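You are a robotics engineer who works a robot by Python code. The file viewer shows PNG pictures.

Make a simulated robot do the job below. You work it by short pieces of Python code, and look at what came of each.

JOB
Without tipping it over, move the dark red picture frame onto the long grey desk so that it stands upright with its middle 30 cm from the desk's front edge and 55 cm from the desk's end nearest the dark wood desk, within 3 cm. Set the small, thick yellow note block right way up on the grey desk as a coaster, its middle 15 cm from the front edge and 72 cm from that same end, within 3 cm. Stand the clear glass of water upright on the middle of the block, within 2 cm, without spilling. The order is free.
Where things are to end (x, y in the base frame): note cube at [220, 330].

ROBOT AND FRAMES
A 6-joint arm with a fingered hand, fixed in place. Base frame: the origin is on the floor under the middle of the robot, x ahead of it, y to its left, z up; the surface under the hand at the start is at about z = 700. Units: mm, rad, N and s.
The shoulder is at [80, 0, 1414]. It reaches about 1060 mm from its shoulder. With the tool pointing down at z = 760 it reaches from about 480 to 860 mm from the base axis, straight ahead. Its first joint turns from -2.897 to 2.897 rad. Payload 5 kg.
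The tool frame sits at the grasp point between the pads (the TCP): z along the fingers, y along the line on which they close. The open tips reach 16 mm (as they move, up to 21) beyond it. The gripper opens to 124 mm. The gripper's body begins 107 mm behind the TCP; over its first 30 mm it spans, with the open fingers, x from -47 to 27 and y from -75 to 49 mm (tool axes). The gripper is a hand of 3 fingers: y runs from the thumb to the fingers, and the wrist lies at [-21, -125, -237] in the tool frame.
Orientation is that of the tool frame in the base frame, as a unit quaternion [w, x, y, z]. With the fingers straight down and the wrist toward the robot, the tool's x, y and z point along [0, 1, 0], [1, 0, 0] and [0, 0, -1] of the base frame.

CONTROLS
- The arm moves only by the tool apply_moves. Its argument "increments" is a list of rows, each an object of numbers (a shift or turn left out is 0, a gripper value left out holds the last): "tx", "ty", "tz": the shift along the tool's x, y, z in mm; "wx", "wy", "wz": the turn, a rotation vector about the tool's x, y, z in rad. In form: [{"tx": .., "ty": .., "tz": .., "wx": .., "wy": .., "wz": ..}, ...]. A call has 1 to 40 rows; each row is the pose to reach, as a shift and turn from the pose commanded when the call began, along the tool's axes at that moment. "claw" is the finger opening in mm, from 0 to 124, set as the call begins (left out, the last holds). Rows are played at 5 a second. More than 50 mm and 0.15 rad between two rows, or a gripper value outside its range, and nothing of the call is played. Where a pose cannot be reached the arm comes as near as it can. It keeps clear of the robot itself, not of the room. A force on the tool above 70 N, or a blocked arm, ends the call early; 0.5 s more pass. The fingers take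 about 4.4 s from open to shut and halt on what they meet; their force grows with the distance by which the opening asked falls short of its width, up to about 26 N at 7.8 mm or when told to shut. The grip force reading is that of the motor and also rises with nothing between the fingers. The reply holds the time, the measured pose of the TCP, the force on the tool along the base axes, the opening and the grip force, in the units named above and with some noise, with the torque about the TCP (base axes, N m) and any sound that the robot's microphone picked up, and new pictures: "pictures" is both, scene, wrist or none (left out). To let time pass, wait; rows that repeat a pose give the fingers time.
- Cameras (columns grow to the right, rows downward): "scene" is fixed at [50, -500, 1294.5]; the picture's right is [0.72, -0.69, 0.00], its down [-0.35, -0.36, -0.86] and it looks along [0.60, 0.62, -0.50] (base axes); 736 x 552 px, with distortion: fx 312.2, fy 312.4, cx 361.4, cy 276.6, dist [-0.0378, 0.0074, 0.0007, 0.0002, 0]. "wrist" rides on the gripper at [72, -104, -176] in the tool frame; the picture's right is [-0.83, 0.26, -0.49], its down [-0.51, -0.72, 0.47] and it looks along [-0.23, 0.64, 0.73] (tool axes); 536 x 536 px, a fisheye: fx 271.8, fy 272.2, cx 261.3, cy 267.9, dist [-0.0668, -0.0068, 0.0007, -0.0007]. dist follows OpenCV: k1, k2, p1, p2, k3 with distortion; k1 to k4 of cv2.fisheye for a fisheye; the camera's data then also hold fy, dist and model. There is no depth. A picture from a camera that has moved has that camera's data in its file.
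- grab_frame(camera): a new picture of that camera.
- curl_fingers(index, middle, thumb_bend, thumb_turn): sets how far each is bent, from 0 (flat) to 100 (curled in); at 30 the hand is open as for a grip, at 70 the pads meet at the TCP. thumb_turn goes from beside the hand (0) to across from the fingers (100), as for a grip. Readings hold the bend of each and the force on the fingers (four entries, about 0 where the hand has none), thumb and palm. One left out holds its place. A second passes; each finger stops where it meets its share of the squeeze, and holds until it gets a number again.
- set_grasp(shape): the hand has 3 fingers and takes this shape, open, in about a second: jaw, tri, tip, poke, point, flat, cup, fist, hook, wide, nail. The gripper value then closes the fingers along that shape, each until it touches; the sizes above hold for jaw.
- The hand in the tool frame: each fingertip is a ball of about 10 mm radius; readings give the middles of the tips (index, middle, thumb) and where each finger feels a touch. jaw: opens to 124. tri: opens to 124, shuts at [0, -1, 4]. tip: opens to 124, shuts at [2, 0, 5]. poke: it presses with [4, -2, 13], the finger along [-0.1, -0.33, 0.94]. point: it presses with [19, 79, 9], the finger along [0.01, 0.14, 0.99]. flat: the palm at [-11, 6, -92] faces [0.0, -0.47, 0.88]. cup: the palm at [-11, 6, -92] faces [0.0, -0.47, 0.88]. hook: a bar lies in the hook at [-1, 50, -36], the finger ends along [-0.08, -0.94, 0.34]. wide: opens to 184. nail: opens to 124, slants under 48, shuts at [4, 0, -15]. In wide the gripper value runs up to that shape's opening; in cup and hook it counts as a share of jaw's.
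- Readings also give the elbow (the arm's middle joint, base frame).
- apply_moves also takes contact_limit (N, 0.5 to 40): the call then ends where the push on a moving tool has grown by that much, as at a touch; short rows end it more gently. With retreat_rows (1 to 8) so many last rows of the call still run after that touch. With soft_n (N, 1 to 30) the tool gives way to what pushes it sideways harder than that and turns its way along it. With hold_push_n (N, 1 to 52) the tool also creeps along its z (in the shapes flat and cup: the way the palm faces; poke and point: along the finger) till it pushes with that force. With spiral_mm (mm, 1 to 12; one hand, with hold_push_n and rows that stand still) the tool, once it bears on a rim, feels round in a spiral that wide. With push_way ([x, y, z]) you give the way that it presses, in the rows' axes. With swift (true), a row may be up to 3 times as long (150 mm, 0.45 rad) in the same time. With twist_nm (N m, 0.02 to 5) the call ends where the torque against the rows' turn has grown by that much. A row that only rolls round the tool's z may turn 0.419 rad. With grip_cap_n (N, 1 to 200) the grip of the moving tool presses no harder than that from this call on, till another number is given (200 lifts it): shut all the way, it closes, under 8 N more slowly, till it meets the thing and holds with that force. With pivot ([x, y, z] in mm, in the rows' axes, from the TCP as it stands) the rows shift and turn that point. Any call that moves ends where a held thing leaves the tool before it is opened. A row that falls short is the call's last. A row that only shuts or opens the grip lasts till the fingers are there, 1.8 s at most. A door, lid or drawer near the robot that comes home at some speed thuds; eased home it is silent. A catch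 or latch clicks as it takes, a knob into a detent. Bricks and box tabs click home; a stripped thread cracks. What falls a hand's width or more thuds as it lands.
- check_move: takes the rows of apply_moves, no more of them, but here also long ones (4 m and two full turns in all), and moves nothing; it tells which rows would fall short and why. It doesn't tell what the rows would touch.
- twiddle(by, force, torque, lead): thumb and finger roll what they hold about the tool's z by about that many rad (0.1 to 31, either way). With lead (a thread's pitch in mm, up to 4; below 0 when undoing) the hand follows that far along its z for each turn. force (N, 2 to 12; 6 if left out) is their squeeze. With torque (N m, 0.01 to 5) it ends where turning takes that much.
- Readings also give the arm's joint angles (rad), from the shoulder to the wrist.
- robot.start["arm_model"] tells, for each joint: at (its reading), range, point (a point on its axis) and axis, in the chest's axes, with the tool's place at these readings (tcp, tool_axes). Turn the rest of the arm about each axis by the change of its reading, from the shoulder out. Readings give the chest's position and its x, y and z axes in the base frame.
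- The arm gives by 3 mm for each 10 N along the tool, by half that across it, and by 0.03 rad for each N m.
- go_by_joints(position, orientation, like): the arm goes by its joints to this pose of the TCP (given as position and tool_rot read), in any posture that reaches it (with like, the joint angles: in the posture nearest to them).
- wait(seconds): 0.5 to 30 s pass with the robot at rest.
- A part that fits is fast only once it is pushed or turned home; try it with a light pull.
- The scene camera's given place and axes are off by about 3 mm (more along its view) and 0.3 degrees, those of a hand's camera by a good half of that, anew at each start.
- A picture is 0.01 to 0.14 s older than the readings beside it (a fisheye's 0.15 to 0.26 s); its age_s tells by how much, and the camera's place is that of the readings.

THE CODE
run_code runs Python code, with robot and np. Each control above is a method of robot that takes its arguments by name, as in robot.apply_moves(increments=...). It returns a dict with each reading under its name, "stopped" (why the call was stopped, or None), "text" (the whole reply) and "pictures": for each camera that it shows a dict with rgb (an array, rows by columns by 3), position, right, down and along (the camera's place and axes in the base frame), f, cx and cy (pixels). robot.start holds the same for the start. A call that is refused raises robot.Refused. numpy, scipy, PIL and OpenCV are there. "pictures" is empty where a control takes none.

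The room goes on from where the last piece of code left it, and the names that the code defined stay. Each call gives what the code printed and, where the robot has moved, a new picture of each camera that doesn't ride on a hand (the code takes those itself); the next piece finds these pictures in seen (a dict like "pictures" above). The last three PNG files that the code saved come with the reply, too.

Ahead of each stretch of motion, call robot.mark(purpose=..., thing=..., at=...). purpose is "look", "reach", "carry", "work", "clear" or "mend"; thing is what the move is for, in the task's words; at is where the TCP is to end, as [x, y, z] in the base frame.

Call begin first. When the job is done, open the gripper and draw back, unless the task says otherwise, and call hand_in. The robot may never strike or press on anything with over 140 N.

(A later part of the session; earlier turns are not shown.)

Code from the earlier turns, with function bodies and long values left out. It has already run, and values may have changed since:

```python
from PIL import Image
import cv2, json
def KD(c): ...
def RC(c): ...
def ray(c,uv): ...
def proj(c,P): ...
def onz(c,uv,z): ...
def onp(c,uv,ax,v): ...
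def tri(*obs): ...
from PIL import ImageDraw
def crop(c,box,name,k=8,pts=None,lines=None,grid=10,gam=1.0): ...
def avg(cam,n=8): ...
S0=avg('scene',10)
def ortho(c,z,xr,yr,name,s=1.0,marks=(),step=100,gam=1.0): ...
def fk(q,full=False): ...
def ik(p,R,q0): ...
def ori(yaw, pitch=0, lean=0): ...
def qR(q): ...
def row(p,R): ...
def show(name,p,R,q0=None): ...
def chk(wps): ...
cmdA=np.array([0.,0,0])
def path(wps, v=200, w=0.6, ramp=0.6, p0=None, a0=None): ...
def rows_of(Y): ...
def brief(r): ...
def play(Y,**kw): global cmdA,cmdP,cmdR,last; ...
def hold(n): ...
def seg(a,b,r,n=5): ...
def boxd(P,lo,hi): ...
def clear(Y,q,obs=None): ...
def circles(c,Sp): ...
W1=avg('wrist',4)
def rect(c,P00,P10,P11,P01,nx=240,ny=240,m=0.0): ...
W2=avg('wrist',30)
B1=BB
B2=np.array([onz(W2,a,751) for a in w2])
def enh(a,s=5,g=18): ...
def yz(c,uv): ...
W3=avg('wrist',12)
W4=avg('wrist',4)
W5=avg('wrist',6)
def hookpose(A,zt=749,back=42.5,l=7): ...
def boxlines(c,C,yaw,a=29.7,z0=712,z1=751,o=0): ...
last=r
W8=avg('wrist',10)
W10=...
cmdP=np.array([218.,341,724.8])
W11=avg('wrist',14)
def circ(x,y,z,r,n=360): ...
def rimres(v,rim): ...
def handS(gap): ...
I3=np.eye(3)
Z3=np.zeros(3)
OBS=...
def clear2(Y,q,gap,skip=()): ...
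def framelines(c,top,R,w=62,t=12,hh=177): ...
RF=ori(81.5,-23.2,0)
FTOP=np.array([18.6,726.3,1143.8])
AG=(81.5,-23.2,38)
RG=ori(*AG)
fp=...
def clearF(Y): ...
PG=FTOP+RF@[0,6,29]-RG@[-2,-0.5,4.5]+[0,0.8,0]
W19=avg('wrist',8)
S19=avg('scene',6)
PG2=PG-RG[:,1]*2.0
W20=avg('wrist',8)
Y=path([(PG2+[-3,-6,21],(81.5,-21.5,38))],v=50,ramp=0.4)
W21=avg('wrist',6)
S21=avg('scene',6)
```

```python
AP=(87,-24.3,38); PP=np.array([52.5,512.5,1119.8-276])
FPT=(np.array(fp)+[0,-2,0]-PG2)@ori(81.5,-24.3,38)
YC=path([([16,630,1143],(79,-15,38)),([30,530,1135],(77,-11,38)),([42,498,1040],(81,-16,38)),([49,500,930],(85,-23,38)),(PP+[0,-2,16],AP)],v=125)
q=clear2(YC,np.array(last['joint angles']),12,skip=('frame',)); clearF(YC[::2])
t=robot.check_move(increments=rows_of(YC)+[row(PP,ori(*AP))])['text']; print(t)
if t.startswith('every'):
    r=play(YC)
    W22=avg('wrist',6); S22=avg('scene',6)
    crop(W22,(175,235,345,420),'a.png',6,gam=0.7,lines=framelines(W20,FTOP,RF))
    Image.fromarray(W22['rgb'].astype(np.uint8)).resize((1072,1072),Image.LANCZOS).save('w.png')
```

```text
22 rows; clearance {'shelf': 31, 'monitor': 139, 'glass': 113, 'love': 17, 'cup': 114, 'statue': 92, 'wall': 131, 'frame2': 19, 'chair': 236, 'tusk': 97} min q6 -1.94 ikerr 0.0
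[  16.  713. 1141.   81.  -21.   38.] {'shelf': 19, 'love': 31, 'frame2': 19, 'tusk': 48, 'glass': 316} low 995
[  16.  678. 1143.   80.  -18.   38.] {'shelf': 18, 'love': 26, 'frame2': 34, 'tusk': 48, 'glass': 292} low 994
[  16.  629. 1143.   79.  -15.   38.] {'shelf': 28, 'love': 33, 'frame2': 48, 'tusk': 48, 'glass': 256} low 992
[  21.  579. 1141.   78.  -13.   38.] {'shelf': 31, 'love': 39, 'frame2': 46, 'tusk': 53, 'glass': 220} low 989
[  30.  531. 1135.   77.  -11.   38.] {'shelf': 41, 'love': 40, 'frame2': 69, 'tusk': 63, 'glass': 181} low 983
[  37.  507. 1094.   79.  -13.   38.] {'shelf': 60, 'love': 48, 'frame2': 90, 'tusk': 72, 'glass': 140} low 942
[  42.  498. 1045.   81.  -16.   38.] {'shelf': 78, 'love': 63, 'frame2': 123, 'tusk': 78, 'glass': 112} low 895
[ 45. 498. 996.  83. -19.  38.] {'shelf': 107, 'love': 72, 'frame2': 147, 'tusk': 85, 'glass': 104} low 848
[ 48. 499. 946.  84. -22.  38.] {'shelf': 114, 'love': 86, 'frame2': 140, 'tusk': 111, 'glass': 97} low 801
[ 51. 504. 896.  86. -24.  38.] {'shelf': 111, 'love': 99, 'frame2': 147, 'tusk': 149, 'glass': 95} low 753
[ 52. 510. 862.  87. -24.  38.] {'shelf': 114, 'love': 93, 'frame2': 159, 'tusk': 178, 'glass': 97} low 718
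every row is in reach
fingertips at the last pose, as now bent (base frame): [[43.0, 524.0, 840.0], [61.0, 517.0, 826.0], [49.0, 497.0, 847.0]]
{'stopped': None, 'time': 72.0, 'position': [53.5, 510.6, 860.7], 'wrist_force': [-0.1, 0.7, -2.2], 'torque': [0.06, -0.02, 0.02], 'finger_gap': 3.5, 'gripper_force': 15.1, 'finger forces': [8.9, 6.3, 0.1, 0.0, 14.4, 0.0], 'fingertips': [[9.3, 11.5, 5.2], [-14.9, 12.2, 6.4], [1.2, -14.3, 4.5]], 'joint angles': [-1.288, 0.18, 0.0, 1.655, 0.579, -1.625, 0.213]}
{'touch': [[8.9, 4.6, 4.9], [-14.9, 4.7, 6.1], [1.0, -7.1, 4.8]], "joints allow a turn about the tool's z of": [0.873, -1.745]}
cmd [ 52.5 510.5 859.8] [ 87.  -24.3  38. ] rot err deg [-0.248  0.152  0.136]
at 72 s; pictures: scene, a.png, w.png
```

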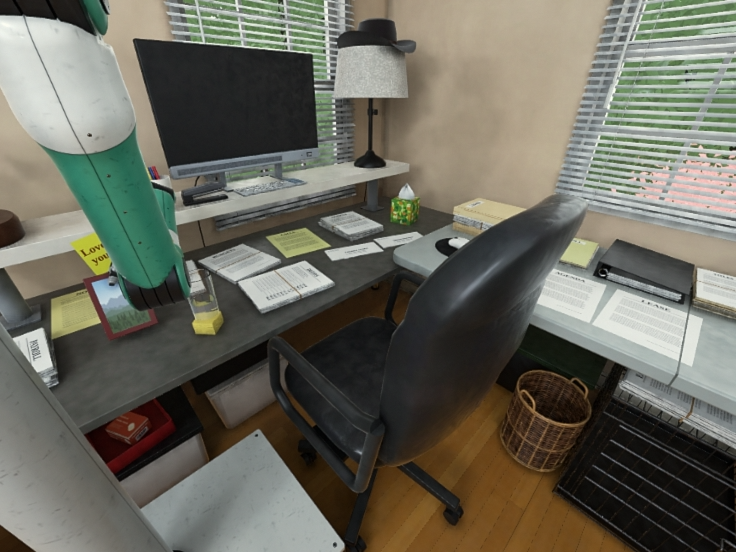

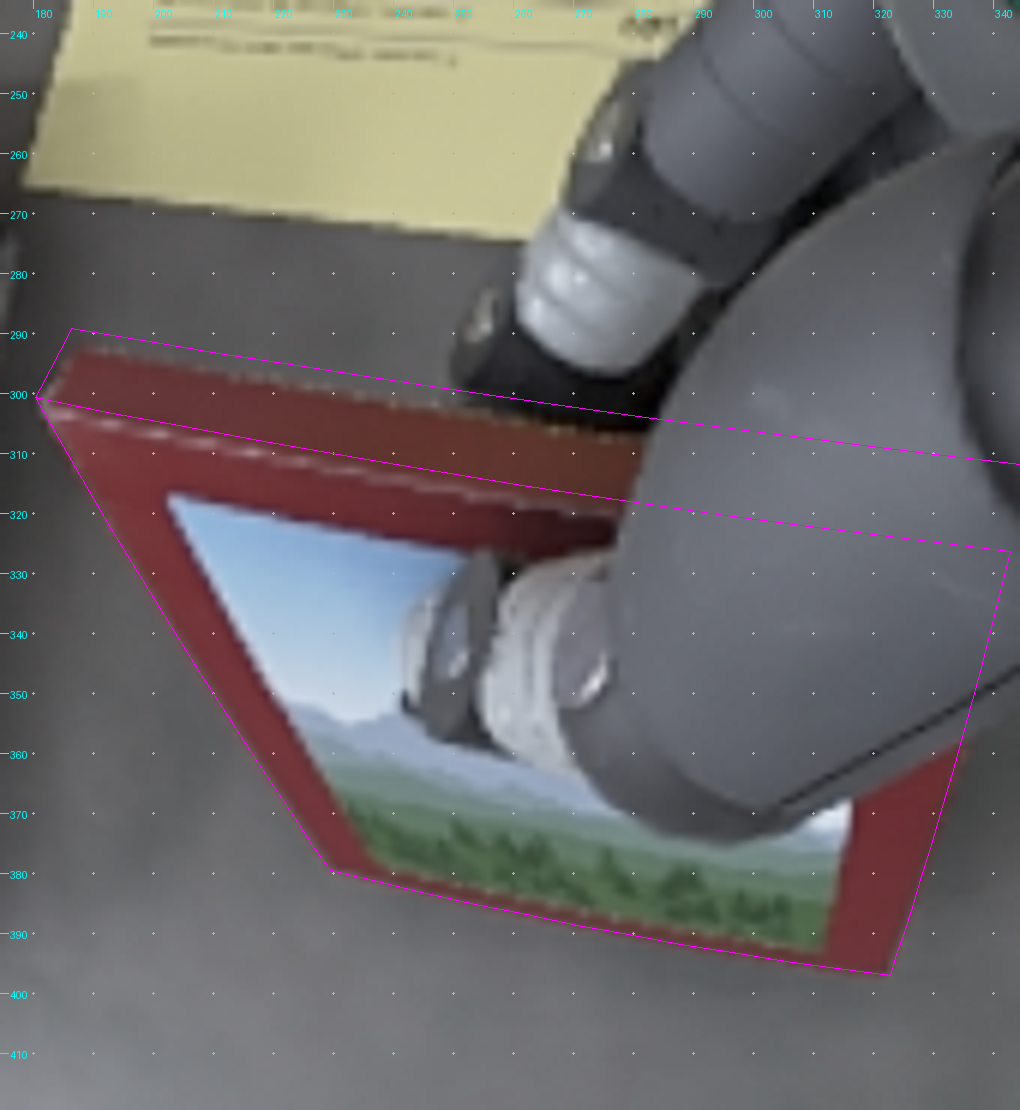

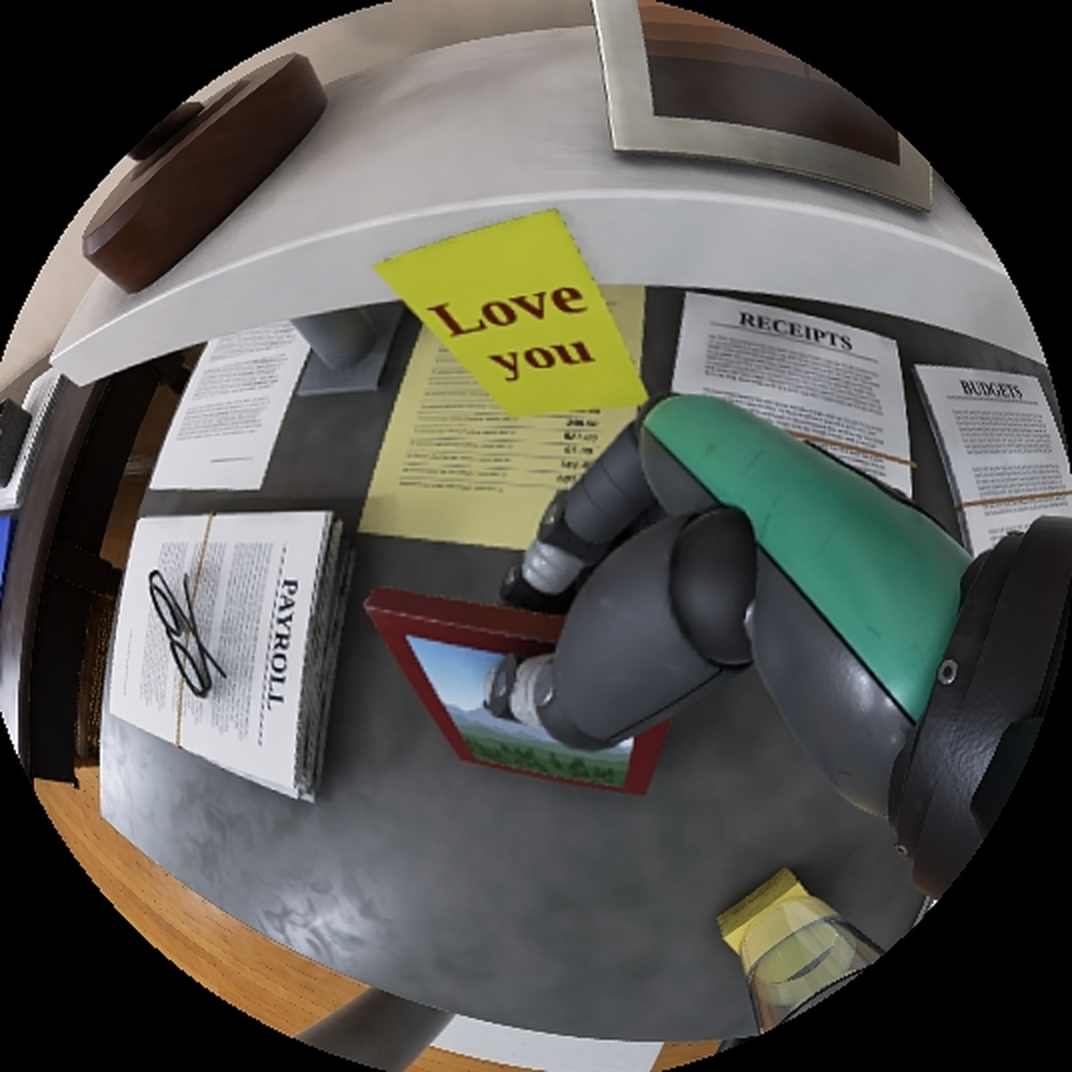

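```python
Y=np.array([np.r_[52,y,z,cmdA] for y,z in ((511.5,857),(513,853.5),(514,850),(514,847.5),(514,846),(514,845),(514,844),(514,843),(514,842),(514,841),(514,840),(514,839))])
r=play(Y,contact_limit=4)
cmdP[:2]=[52,514]
W23=avg('wrist',6); S23=avg('scene',6)
crop(W23,(175,235,345,420),'a.png',6,gam=0.7,lines=framelines(W20,FTOP,RF))
crop(S23,(60,250,200,360),'b.png',6,gam=0.8)
```

```text
STOPPED time: 74.3
position: [51.7, 514.7, 843.7]
tool_rot: [-0.324, 0.093, 0.921, -0.193]
wrist_force: [0.2, 0.5, -2.1]
torque: [0.05, -0.03, -0.01]
finger_gap: 3.3
gripper_force: 14.7
shape: jaw
bend: [69.0, 68.0, 68.0, 100.0]
finger forces: [9.3, 6.2, 0.1, 0.0, 14.7, 0.0]
fingertips: [[9.7, 11.4, 5.2], [-14.9, 12.2, 6.4], [1.2, -14.3, 4.5]]
touch: [[9.4, 5.2, 4.4], [-14.8, 4.4, 6.5], [1.5, -7.1, 4.2]]
joint angles: [-1.292, 0.183, 0.0, 1.606, 0.578, -1.585, 0.194]
elbow: [109.3, 108.0, 1011.1]
joints allow a turn about the tool's z of: [1.047, -1.571]
chest position: [-1.0, 0.6, 1412.8]
chest axes: [[1.0, 0.0, 0.0], [0.0, 1.0, -0.0001], [0.0, 0.0001, 1.0]]
stopped in row 9: the force on the tool changed by as much as was asked; the commanded pose now lies on the row's line, as far along as the tool got
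{'stopped': "stopped in row 9: the force on the tool changed by as much as was asked; the commanded pose now lies on the row's line, as far along as the tool got", 'time': 74.3, 'position': [51.7, 514.7, 843.7], 'wrist_force': [0.2, 0.5, -2.1], 'torque': [0.05, -0.03, -0.01], 'finger_gap': 3.3, 'gripper_force': 14.7, 'finger forces': [9.3, 6.2, 0.1, 0.0, 14.7, 0.0], 'fingertips': [[9.7, 11.4, 5.2], [-14.9, 12.2, 6.4], [1.2, -14.3, 4.5]], 'joint angles': [-1.292, 0.183, 0.0, 1.606, 0.578, -1.585, 0.194]}
{'touch': [[9.4, 5.2, 4.4], [-14.8, 4.4, 6.5], [1.5, -7.1, 4.2]], "joints allow a turn about the tool's z of": [1.047, -1.571], 'stopped in row 9': "the force on the tool changed by as much as was asked; the commanded pose now lies on the row's line, as far along as the tool got"}
cmd [ 51.7 514.7 843.7] [ 87.  -24.3  38. ] rot err deg [-0.285  0.13   0.03 ]
at 74 s; pictures: scene, a.png, b.png
```

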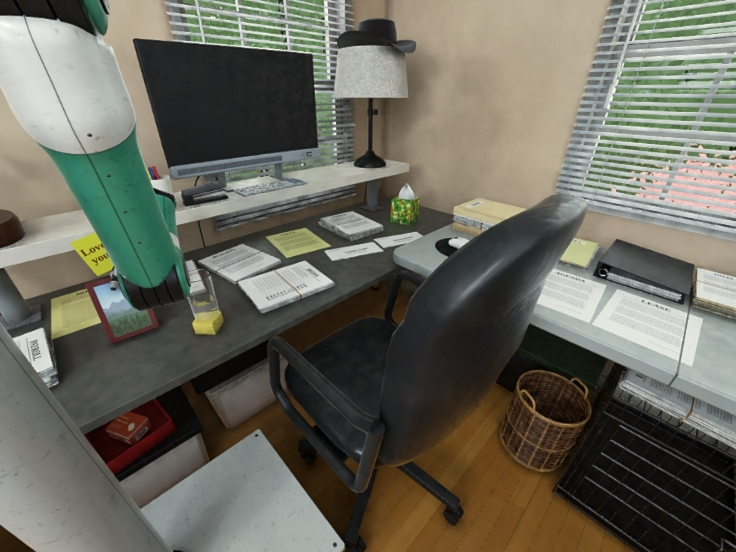

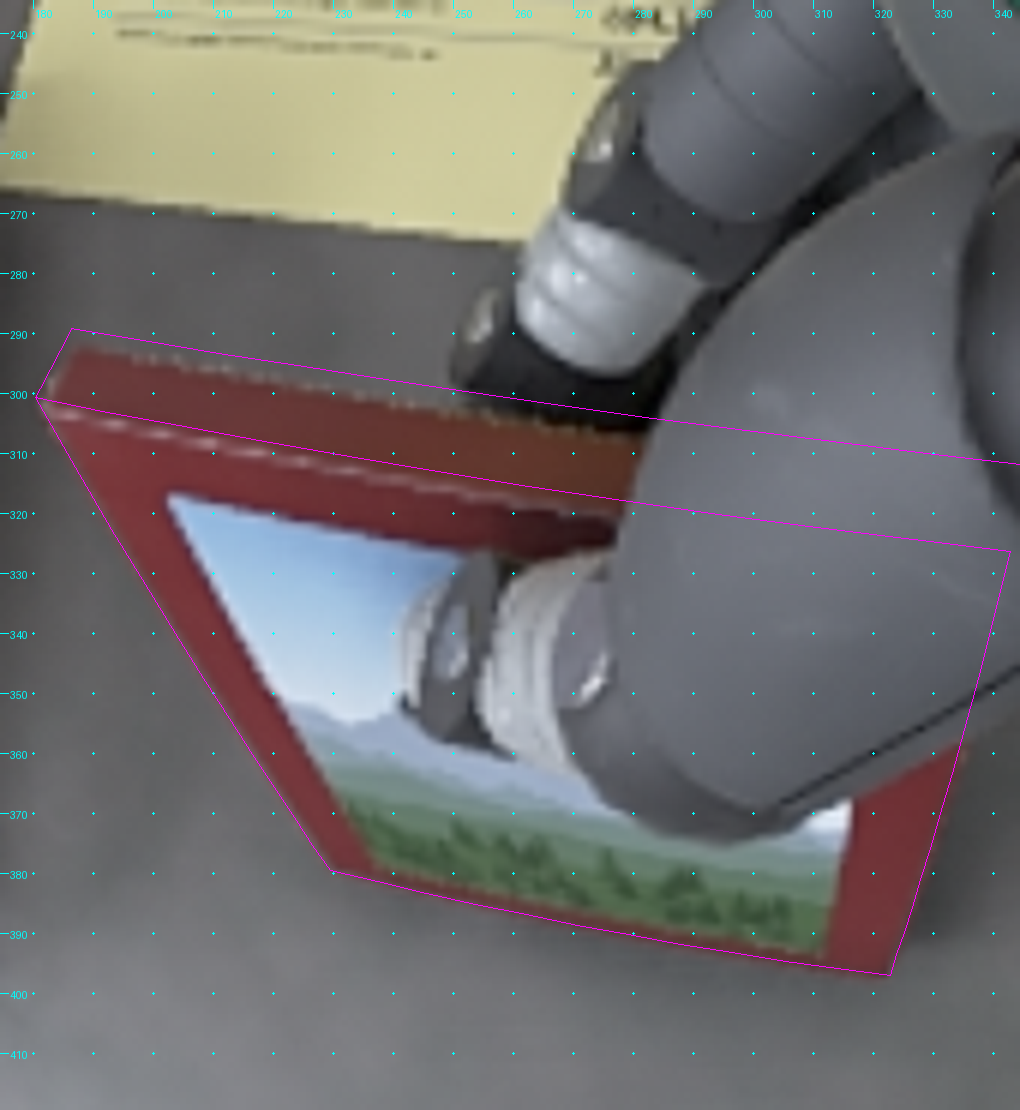

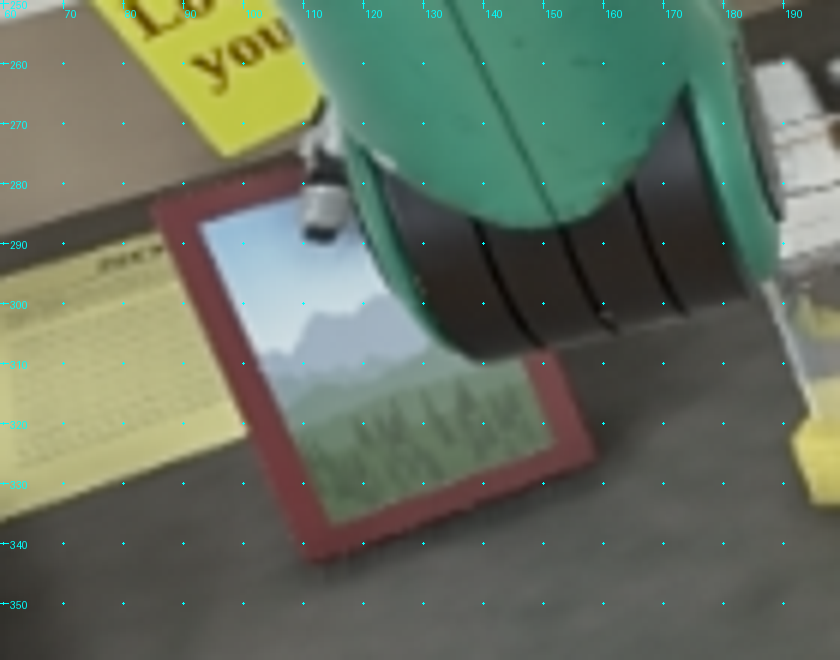

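```python
p0=cmdP+[0,0,-0.8]
Rrel=ori(*cmdA)@ori(81.5,-24.3,38).T
FT2=Rrel@(FTOP+[0,-2,0]-PG2)+cmdP; RF2=Rrel@RF; print(FT2,'panel centre',FT2+RF2@[0,6,88.5])
OBS['frame']=(FT2,RF2,[-62,0,0],[62,12,177]); OBS['love']=(Z3,I3,[0,624,836],[100,640,968])
print('love',tri((W22,(324,201)),(W10,(400.5,171))),tri((W22,(255,208)),(W10,(368.5,143.3))),tri((W22,(186,132)),(W10,(401.5,93.7))))
Y=path([([57,522,872],(87,-18,38)),([66,522,912],(86,-10,36)),([140,490,985],(82,-2,28)),([300,450,1050],(72,0,15))],v=130,w=0.4,p0=p0)
qq=np.array(last['joint angles'])
clear2(np.array([np.r_[p0,cmdA]]),qq,56)
for i in range(6): clear2(Y[i:i+1],qq,56,skip=('monitor','cup','statue','wall','chair','tusk'))
q=clear2(Y,qq,56); clear2(Y,qq,np.minimum(56+5.6*(np.arange(len(Y))+2.5),124)); print(robot.check_move(increments=rows_of(Y))['text'],proj(S0,fk(q,True)[2][3]))
```

```text
[ 51.358 516.674 867.737] panel centre [ 49.822 487.365 784.029]
love (array([ 93.263, 633.948, 846.775]), [0.24250021197291688, 0.14996374435358234]) (array([ 19.35 , 632.311, 832.634]), [1.3311165127227342, 0.8270331079905892]) (array([ -5.757, 634.554, 950.534]), [0.3989617830732557, 0.18348709162936924])
1 rows; clearance {'shelf': 36, 'monitor': 256, 'glass': 106, 'love': 17, 'cup': 123, 'statue': 214, 'wall': 323, 'frame': 19, 'frame2': 83, 'chair': 237, 'tusk': 179} min q6 -1.58 ikerr 0.0
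1 rows; clearance {'shelf': 34, 'glass': 107, 'love': 17, 'frame': 19, 'frame2': 81} min q6 -1.58 ikerr 0.0
1 rows; clearance {'shelf': 27, 'glass': 111, 'love': 15, 'frame': 19, 'frame2': 70} min q6 -1.57 ikerr 0.0
1 rows; clearance {'shelf': 23, 'glass': 118, 'love': 15, 'frame': 19, 'frame2': 55} min q6 -1.55 ikerr 0.0
1 rows; clearance {'shelf': 27, 'glass': 127, 'love': 20, 'frame': 18, 'frame2': 48} min q6 -1.54 ikerr 0.0
1 rows; clearance {'shelf': 32, 'glass': 139, 'love': 25, 'frame': 33, 'frame2': 48} min q6 -1.53 ikerr 0.0
1 rows; clearance {'shelf': 41, 'glass': 143, 'love': 33, 'frame': 50, 'frame2': 57} min q6 -1.55 ikerr 0.0
18 rows; clearance {'shelf': 23, 'monitor': 225, 'glass': 107, 'love': 15, 'cup': 91, 'statue': 194, 'wall': 321, 'frame': 18, 'frame2': 48, 'chair': 209, 'tusk': 179} min q6 -1.85 ikerr 0.0
18 rows; clearance {'shelf': 23, 'monitor': 206, 'glass': 107, 'love': 15, 'cup': 83, 'statue': 190, 'wall': 321, 'frame': 26, 'frame2': 46, 'chair': 209, 'tusk': 179} min q6 -1.85 ikerr 0.0
every row is in reach
fingertips at the last pose, as now bent (base frame): [[294.0, 463.0, 1048.0], [316.0, 457.0, 1041.0], [293.0, 436.0, 1047.0]] [[184.924 266.329]]
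at 74 s; pictures: scene
```

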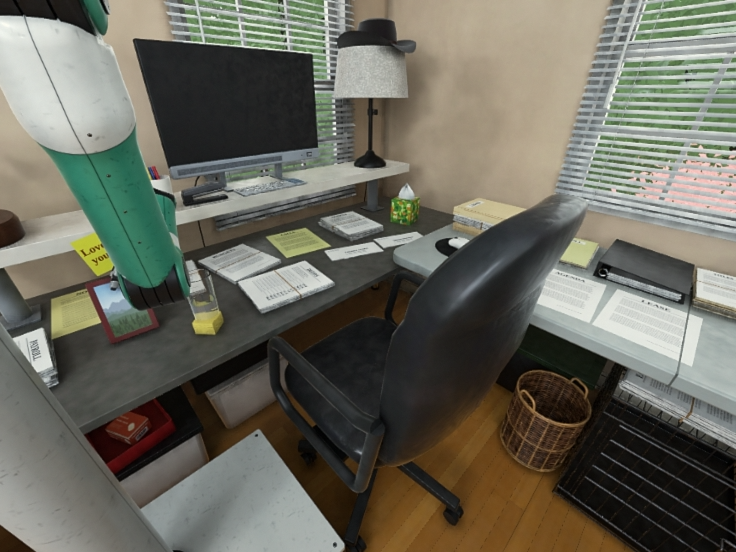

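```python
robot.mark(purpose='clear',thing='dark red picture frame',at=[350,480,1080])
r=play(np.array([np.r_[p0,cmdA]]*8),claw=48)
Wt=avg('wrist',3); crop(Wt,(175,235,345,420),'a.png',4,gam=0.7,lines=framelines(W20,FTOP,RF))
px=Wt['rgb'][303,215]; print(px)
Y=path([([57,522,872],(87,-18,38)),([66,522,912],(86,-10,36)),([150,495,990],(84,-2,30)),([350,480,1080],(80,3,22))],v=130,w=0.4)
clear2(Y,np.array(last['joint angles']),np.minimum(48+5.6*(np.arange(len(Y))+1),110)); t=robot.check_move(increments=rows_of(Y))['text']; print(t)
if r['finger_gap']>42 and px[0]>1.4*px[1] and t.startswith('every'):
    r=play(Y,claw=110)
    W24=avg('wrist',10); S24=avg('scene',10)
    Image.fromarray(W24['rgb'].astype(np.uint8)).resize((1072,1072),Image.LANCZOS).save('w.png')
    crop(S24,(60,250,250,360),'b.png',7,gam=0.8)
```

```text
{'stopped': None, 'time': 77.3, 'position': [51.7, 514.7, 843.6], 'wrist_force': [-0.2, 0.1, -0.5], 'torque': [-0.01, 0.0, 0.0], 'finger_gap': 46.4, 'gripper_force': 0.0, 'finger forces': [0.0, 0.0, 0.0, 0.0, 0.0, 0.1], 'fingertips': [[9.4, 33.2, 4.3], [-15.5, 33.9, 4.5], [0.0, -34.9, 2.8]], 'joint angles': [-1.292, 0.185, 0.0, 1.604, 0.578, -1.585, 0.194]}
{'mean force': [-0.05, -0.26, -0.03], "joints allow a turn about the tool's z of": [1.047, -1.571]}
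cmd [ 52.  514.  842.9] [ 87.  -24.3  38. ] rot err deg [-0.168  0.225 -0.029]
[66.333 28.333 27.333]
20 rows; clearance {'shelf': 23, 'monitor': 184, 'glass': 107, 'love': 15, 'cup': 75, 'statue': 192, 'wall': 321, 'frame': 17, 'frame2': 48, 'chair': 200, 'tusk': 179} min q6 -1.86 ikerr 0.0
every row is in reach
fingertips at the last pose, as now bent (base frame): [[345.0, 514.0, 1081.0], [368.0, 512.0, 1072.0], [343.0, 446.0, 1076.0]]
{'stopped': None, 'time': 81.7, 'position': [350.3, 481.6, 1080.6], 'wrist_force': [-0.3, -0.6, 0.6], 'torque': [0.01, -0.04, -0.03], 'finger_gap': 109.7, 'gripper_force': 0.1, 'finger forces': [0.1, 0.0, 0.0, 0.0, 0.0, 0.0], 'fingertips': [[8.0, 64.2, 4.4], [-15.0, 64.1, 4.9], [0.3, -66.1, 2.2]], 'joint angles': [-0.75, 0.403, 0.0, 1.976, 0.709, -1.857, -0.134]}
{"joints allow a turn about the tool's z of": [0.698, -0.873]}
cmd [ 350.  480. 1080.] [80.  3. 22.] rot err deg [ 0.083 -0.209  0.036]
at 82 s; pictures: scene, a.png, w.png, b.png
```

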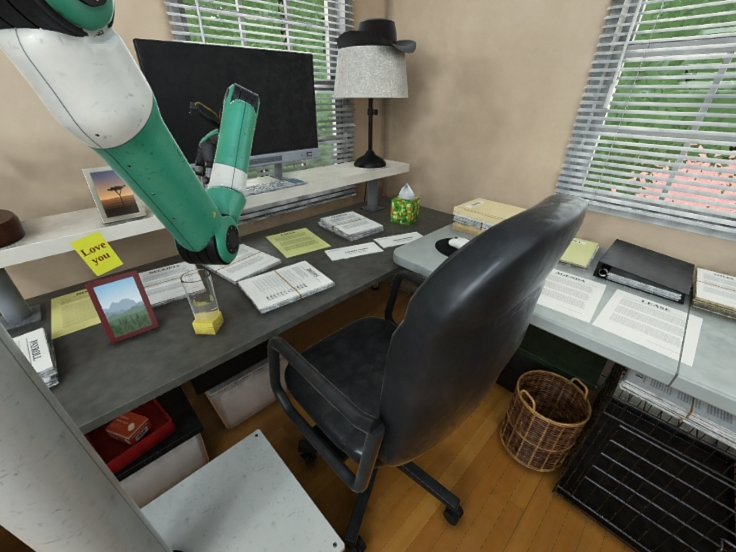

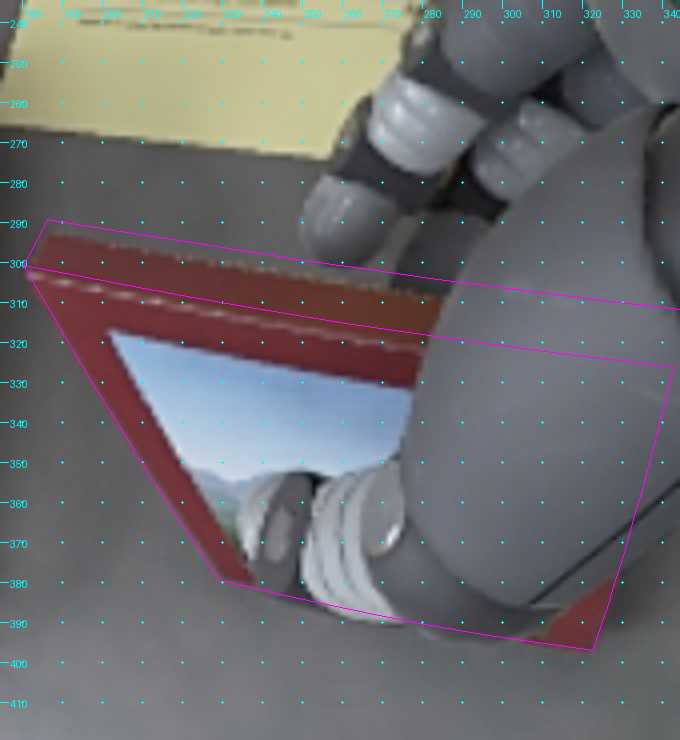

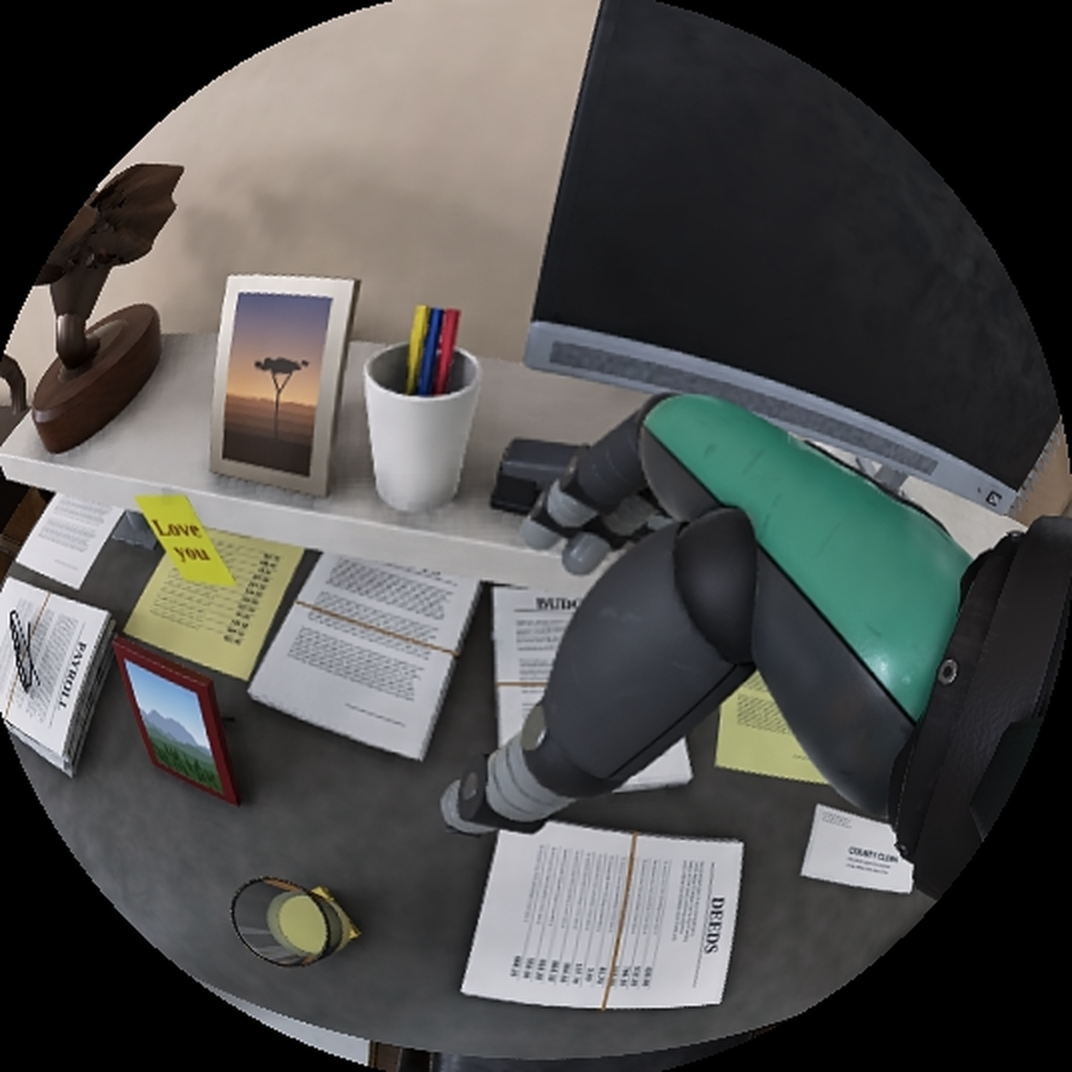

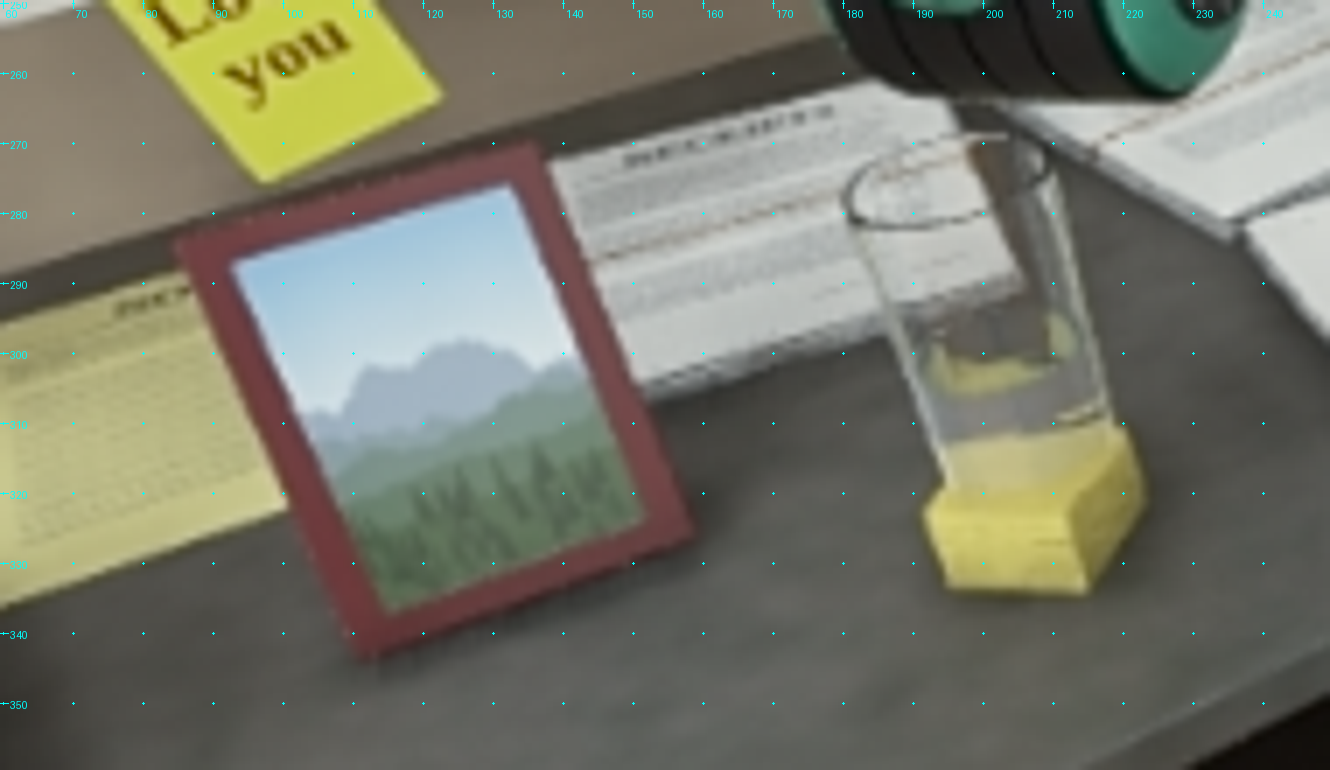

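```python
crop(W24,(40,300,200,500),'a.png',5,gam=0.75,lines=framelines(W24,FT2,RF2)+boxlines(W24,[221,338],135,z0=700,z1=739.5)+[proj(W24,circ(221,338,878.5,36.5))])
d=np.abs(S24['rgb']/S24['rgb'].mean()-S0['rgb']/S0['rgb'].mean()).max(2)
Image.fromarray(np.clip(d*500,0,255).astype(np.uint8)).resize((1104,828)).save('b.png')
# layer profile of a side face, from raw pixels
def prof(c,Pa,Pb,zt=751,u0=0.08,u1=0.75):
    e=(Pb-Pa)*[1,1,0];L=np.linalg.norm(e);e/=L;n=np.array([e[1],-e[0],0])
    U=proj(c,[Pa,Pb,Pa-[0,0,40],Pb-[0,0,40]]);lo=U.min(0).astype(int);hi=U.max(0).astype(int)+1;o=[]
    for v in range(lo[1],hi[1]):
        for u in range(lo[0],hi[0]):
            dd=ray(c,(u,v));P=c['position']+dd*((Pa-c['position'])@n)/(dd@n);s=(P-Pa)@e/L
            if u0<s<u1 and -3<zt-P[2]<43:o.append((zt-P[2],c['rgb'][v,u,:2].mean()))
    o=np.array(o);zs=np.arange(-2,42,0.5);w=np.exp(-.5*((o[:,0][None]-zs[:,None])/0.6)**2);return zs,(w@o[:,1])/w.sum(1)
im=Image.new('RGB',(1000,700),'white');dr=ImageDraw.Draw(im)
for (c,Pa,Pb),col,nm in zip([(W1,B1[0],B1[1]),(W2,B2[0],B2[1]),(W3,B2[0],B2[1]),(W5,B2[0],B2[1])],['black','red','green','blue'],['before','after2','after3','after5']):
    zs,p=prof(c,Pa,Pb);dr.line([(60+z*21,700-(v-100)*6) for z,v in zip(zs,p)],fill=col,width=2)
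im.save('c.png')
```

```text
at 82 s; pictures: a.png, b.png, c.png
```

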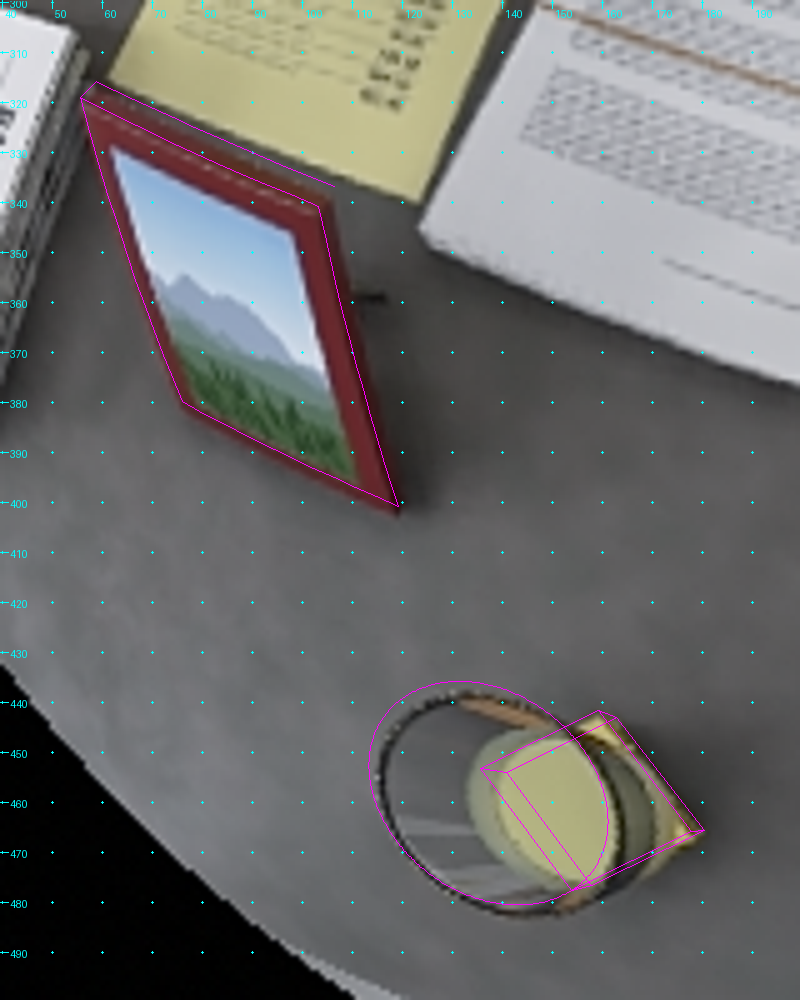

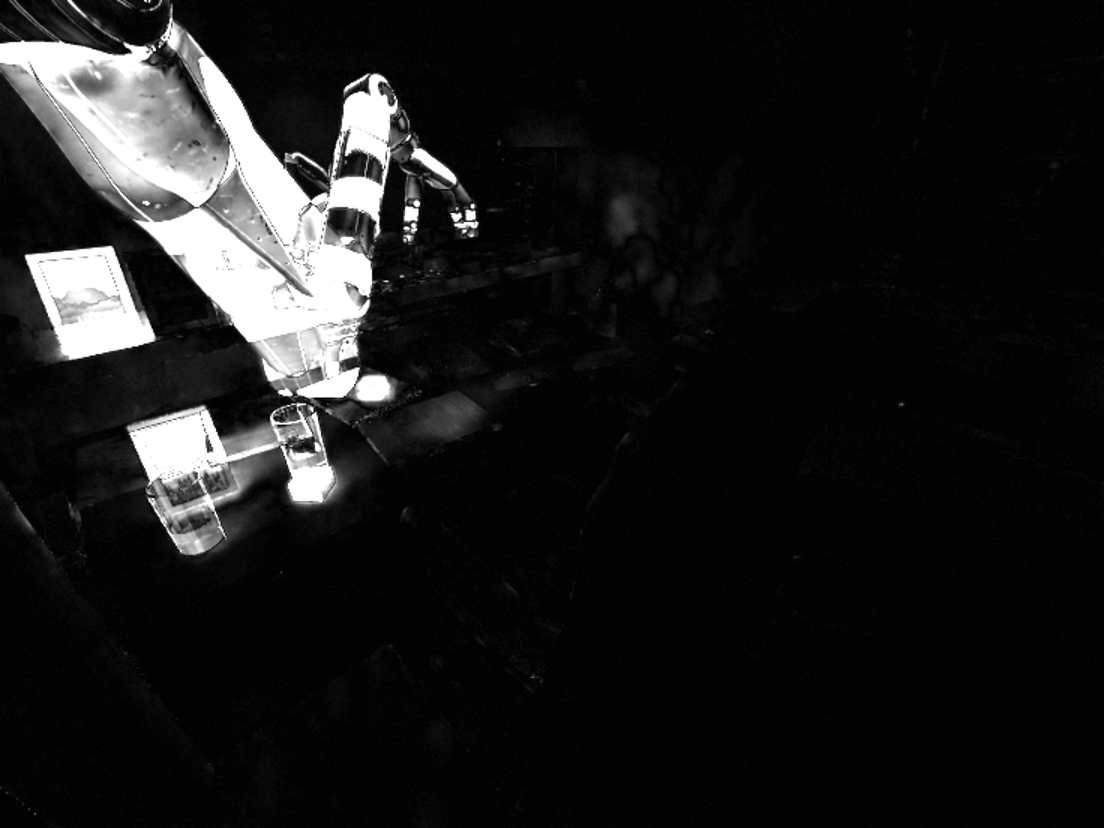

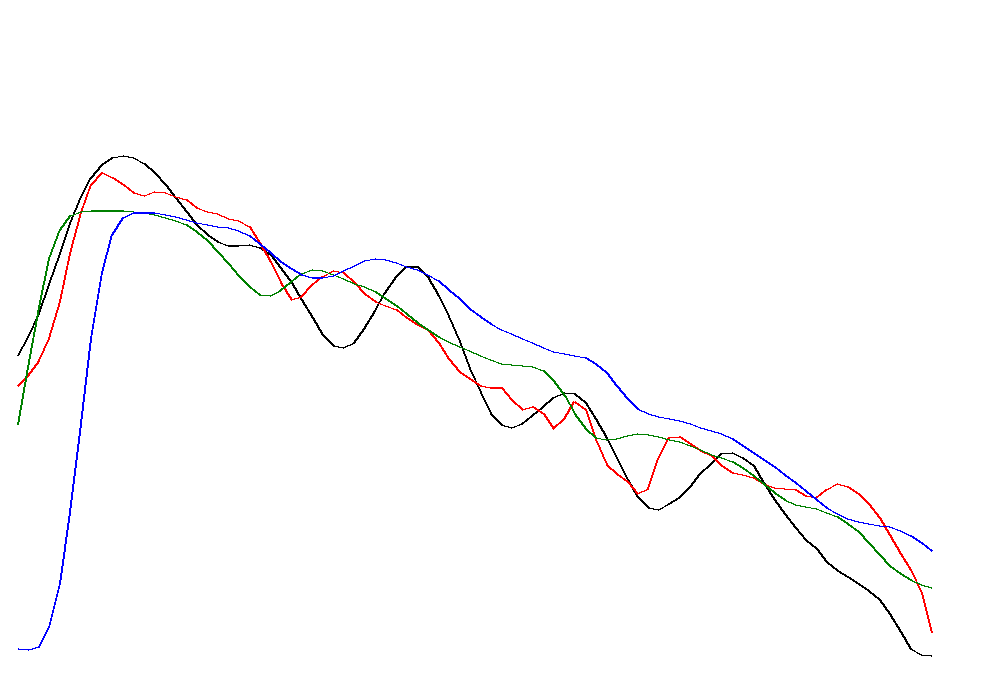

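```python
def facemap(c,Pa,Pb):
    a=rect(c,Pa,Pb,Pb+[0,0,-40],Pa+[0,0,-40],330,330,0.05)[...,:2].mean(2)
    s=cv2.GaussianBlur(a,(0,0),sigmaX=25,sigmaY=2); b=cv2.GaussianBlur(s,(0,0),sigmaX=1,sigmaY=24)
    x=s-b; sd=x[50:280,30:230].std(); return np.clip(128+45*x/sd,0,255)
def mk(c,ua,ub,z): return c,onz(c,ua,z),onz(c,ub,z)
def ext(c,ua,ub,z):
    a=onz(c,ua,z);b=onz(c,ub,z);return c,a,a+(b-a)/np.linalg.norm(b-a)*59.5
V=[(W1,B1[0],B1[1]),(W2,B2[0],B2[1]),ext(W3,(238.3,286.5),(281,310),751),ext(W4,(250.8,258.2),(297.5,287.3),751),
   ext(W5,(252,256),(295,282),751),ext(W8,(229.5,341.5),(254,351),751),mk(W8,(246.8,276),(229.5,341.5),751),mk(W11,(249,273),(224,339),739.5)]
ms=[facemap(*v) for v in V]
Image.fromarray(np.vstack([np.hstack(ms[:4]),np.hstack(ms[4:])]).astype(np.uint8)).save('c.png')
```

```text
at 82 s; pictures: c.png
```

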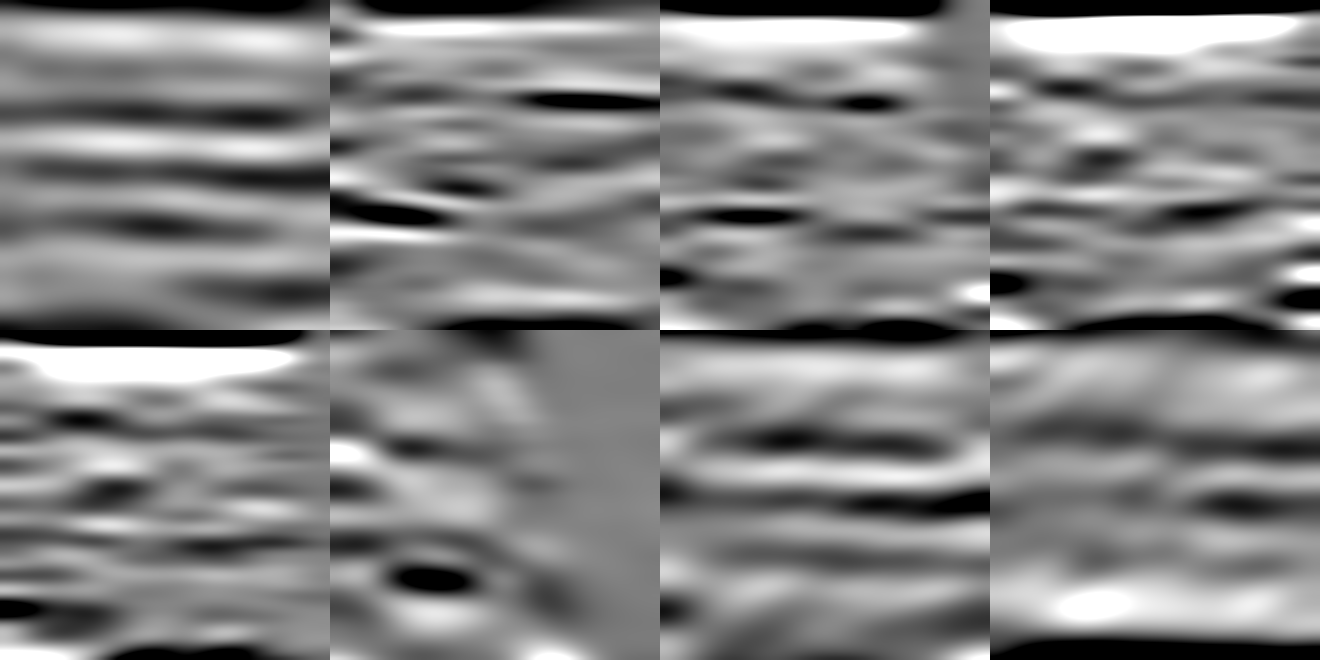

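Request:
hand_in()

```text
Handed in.
```

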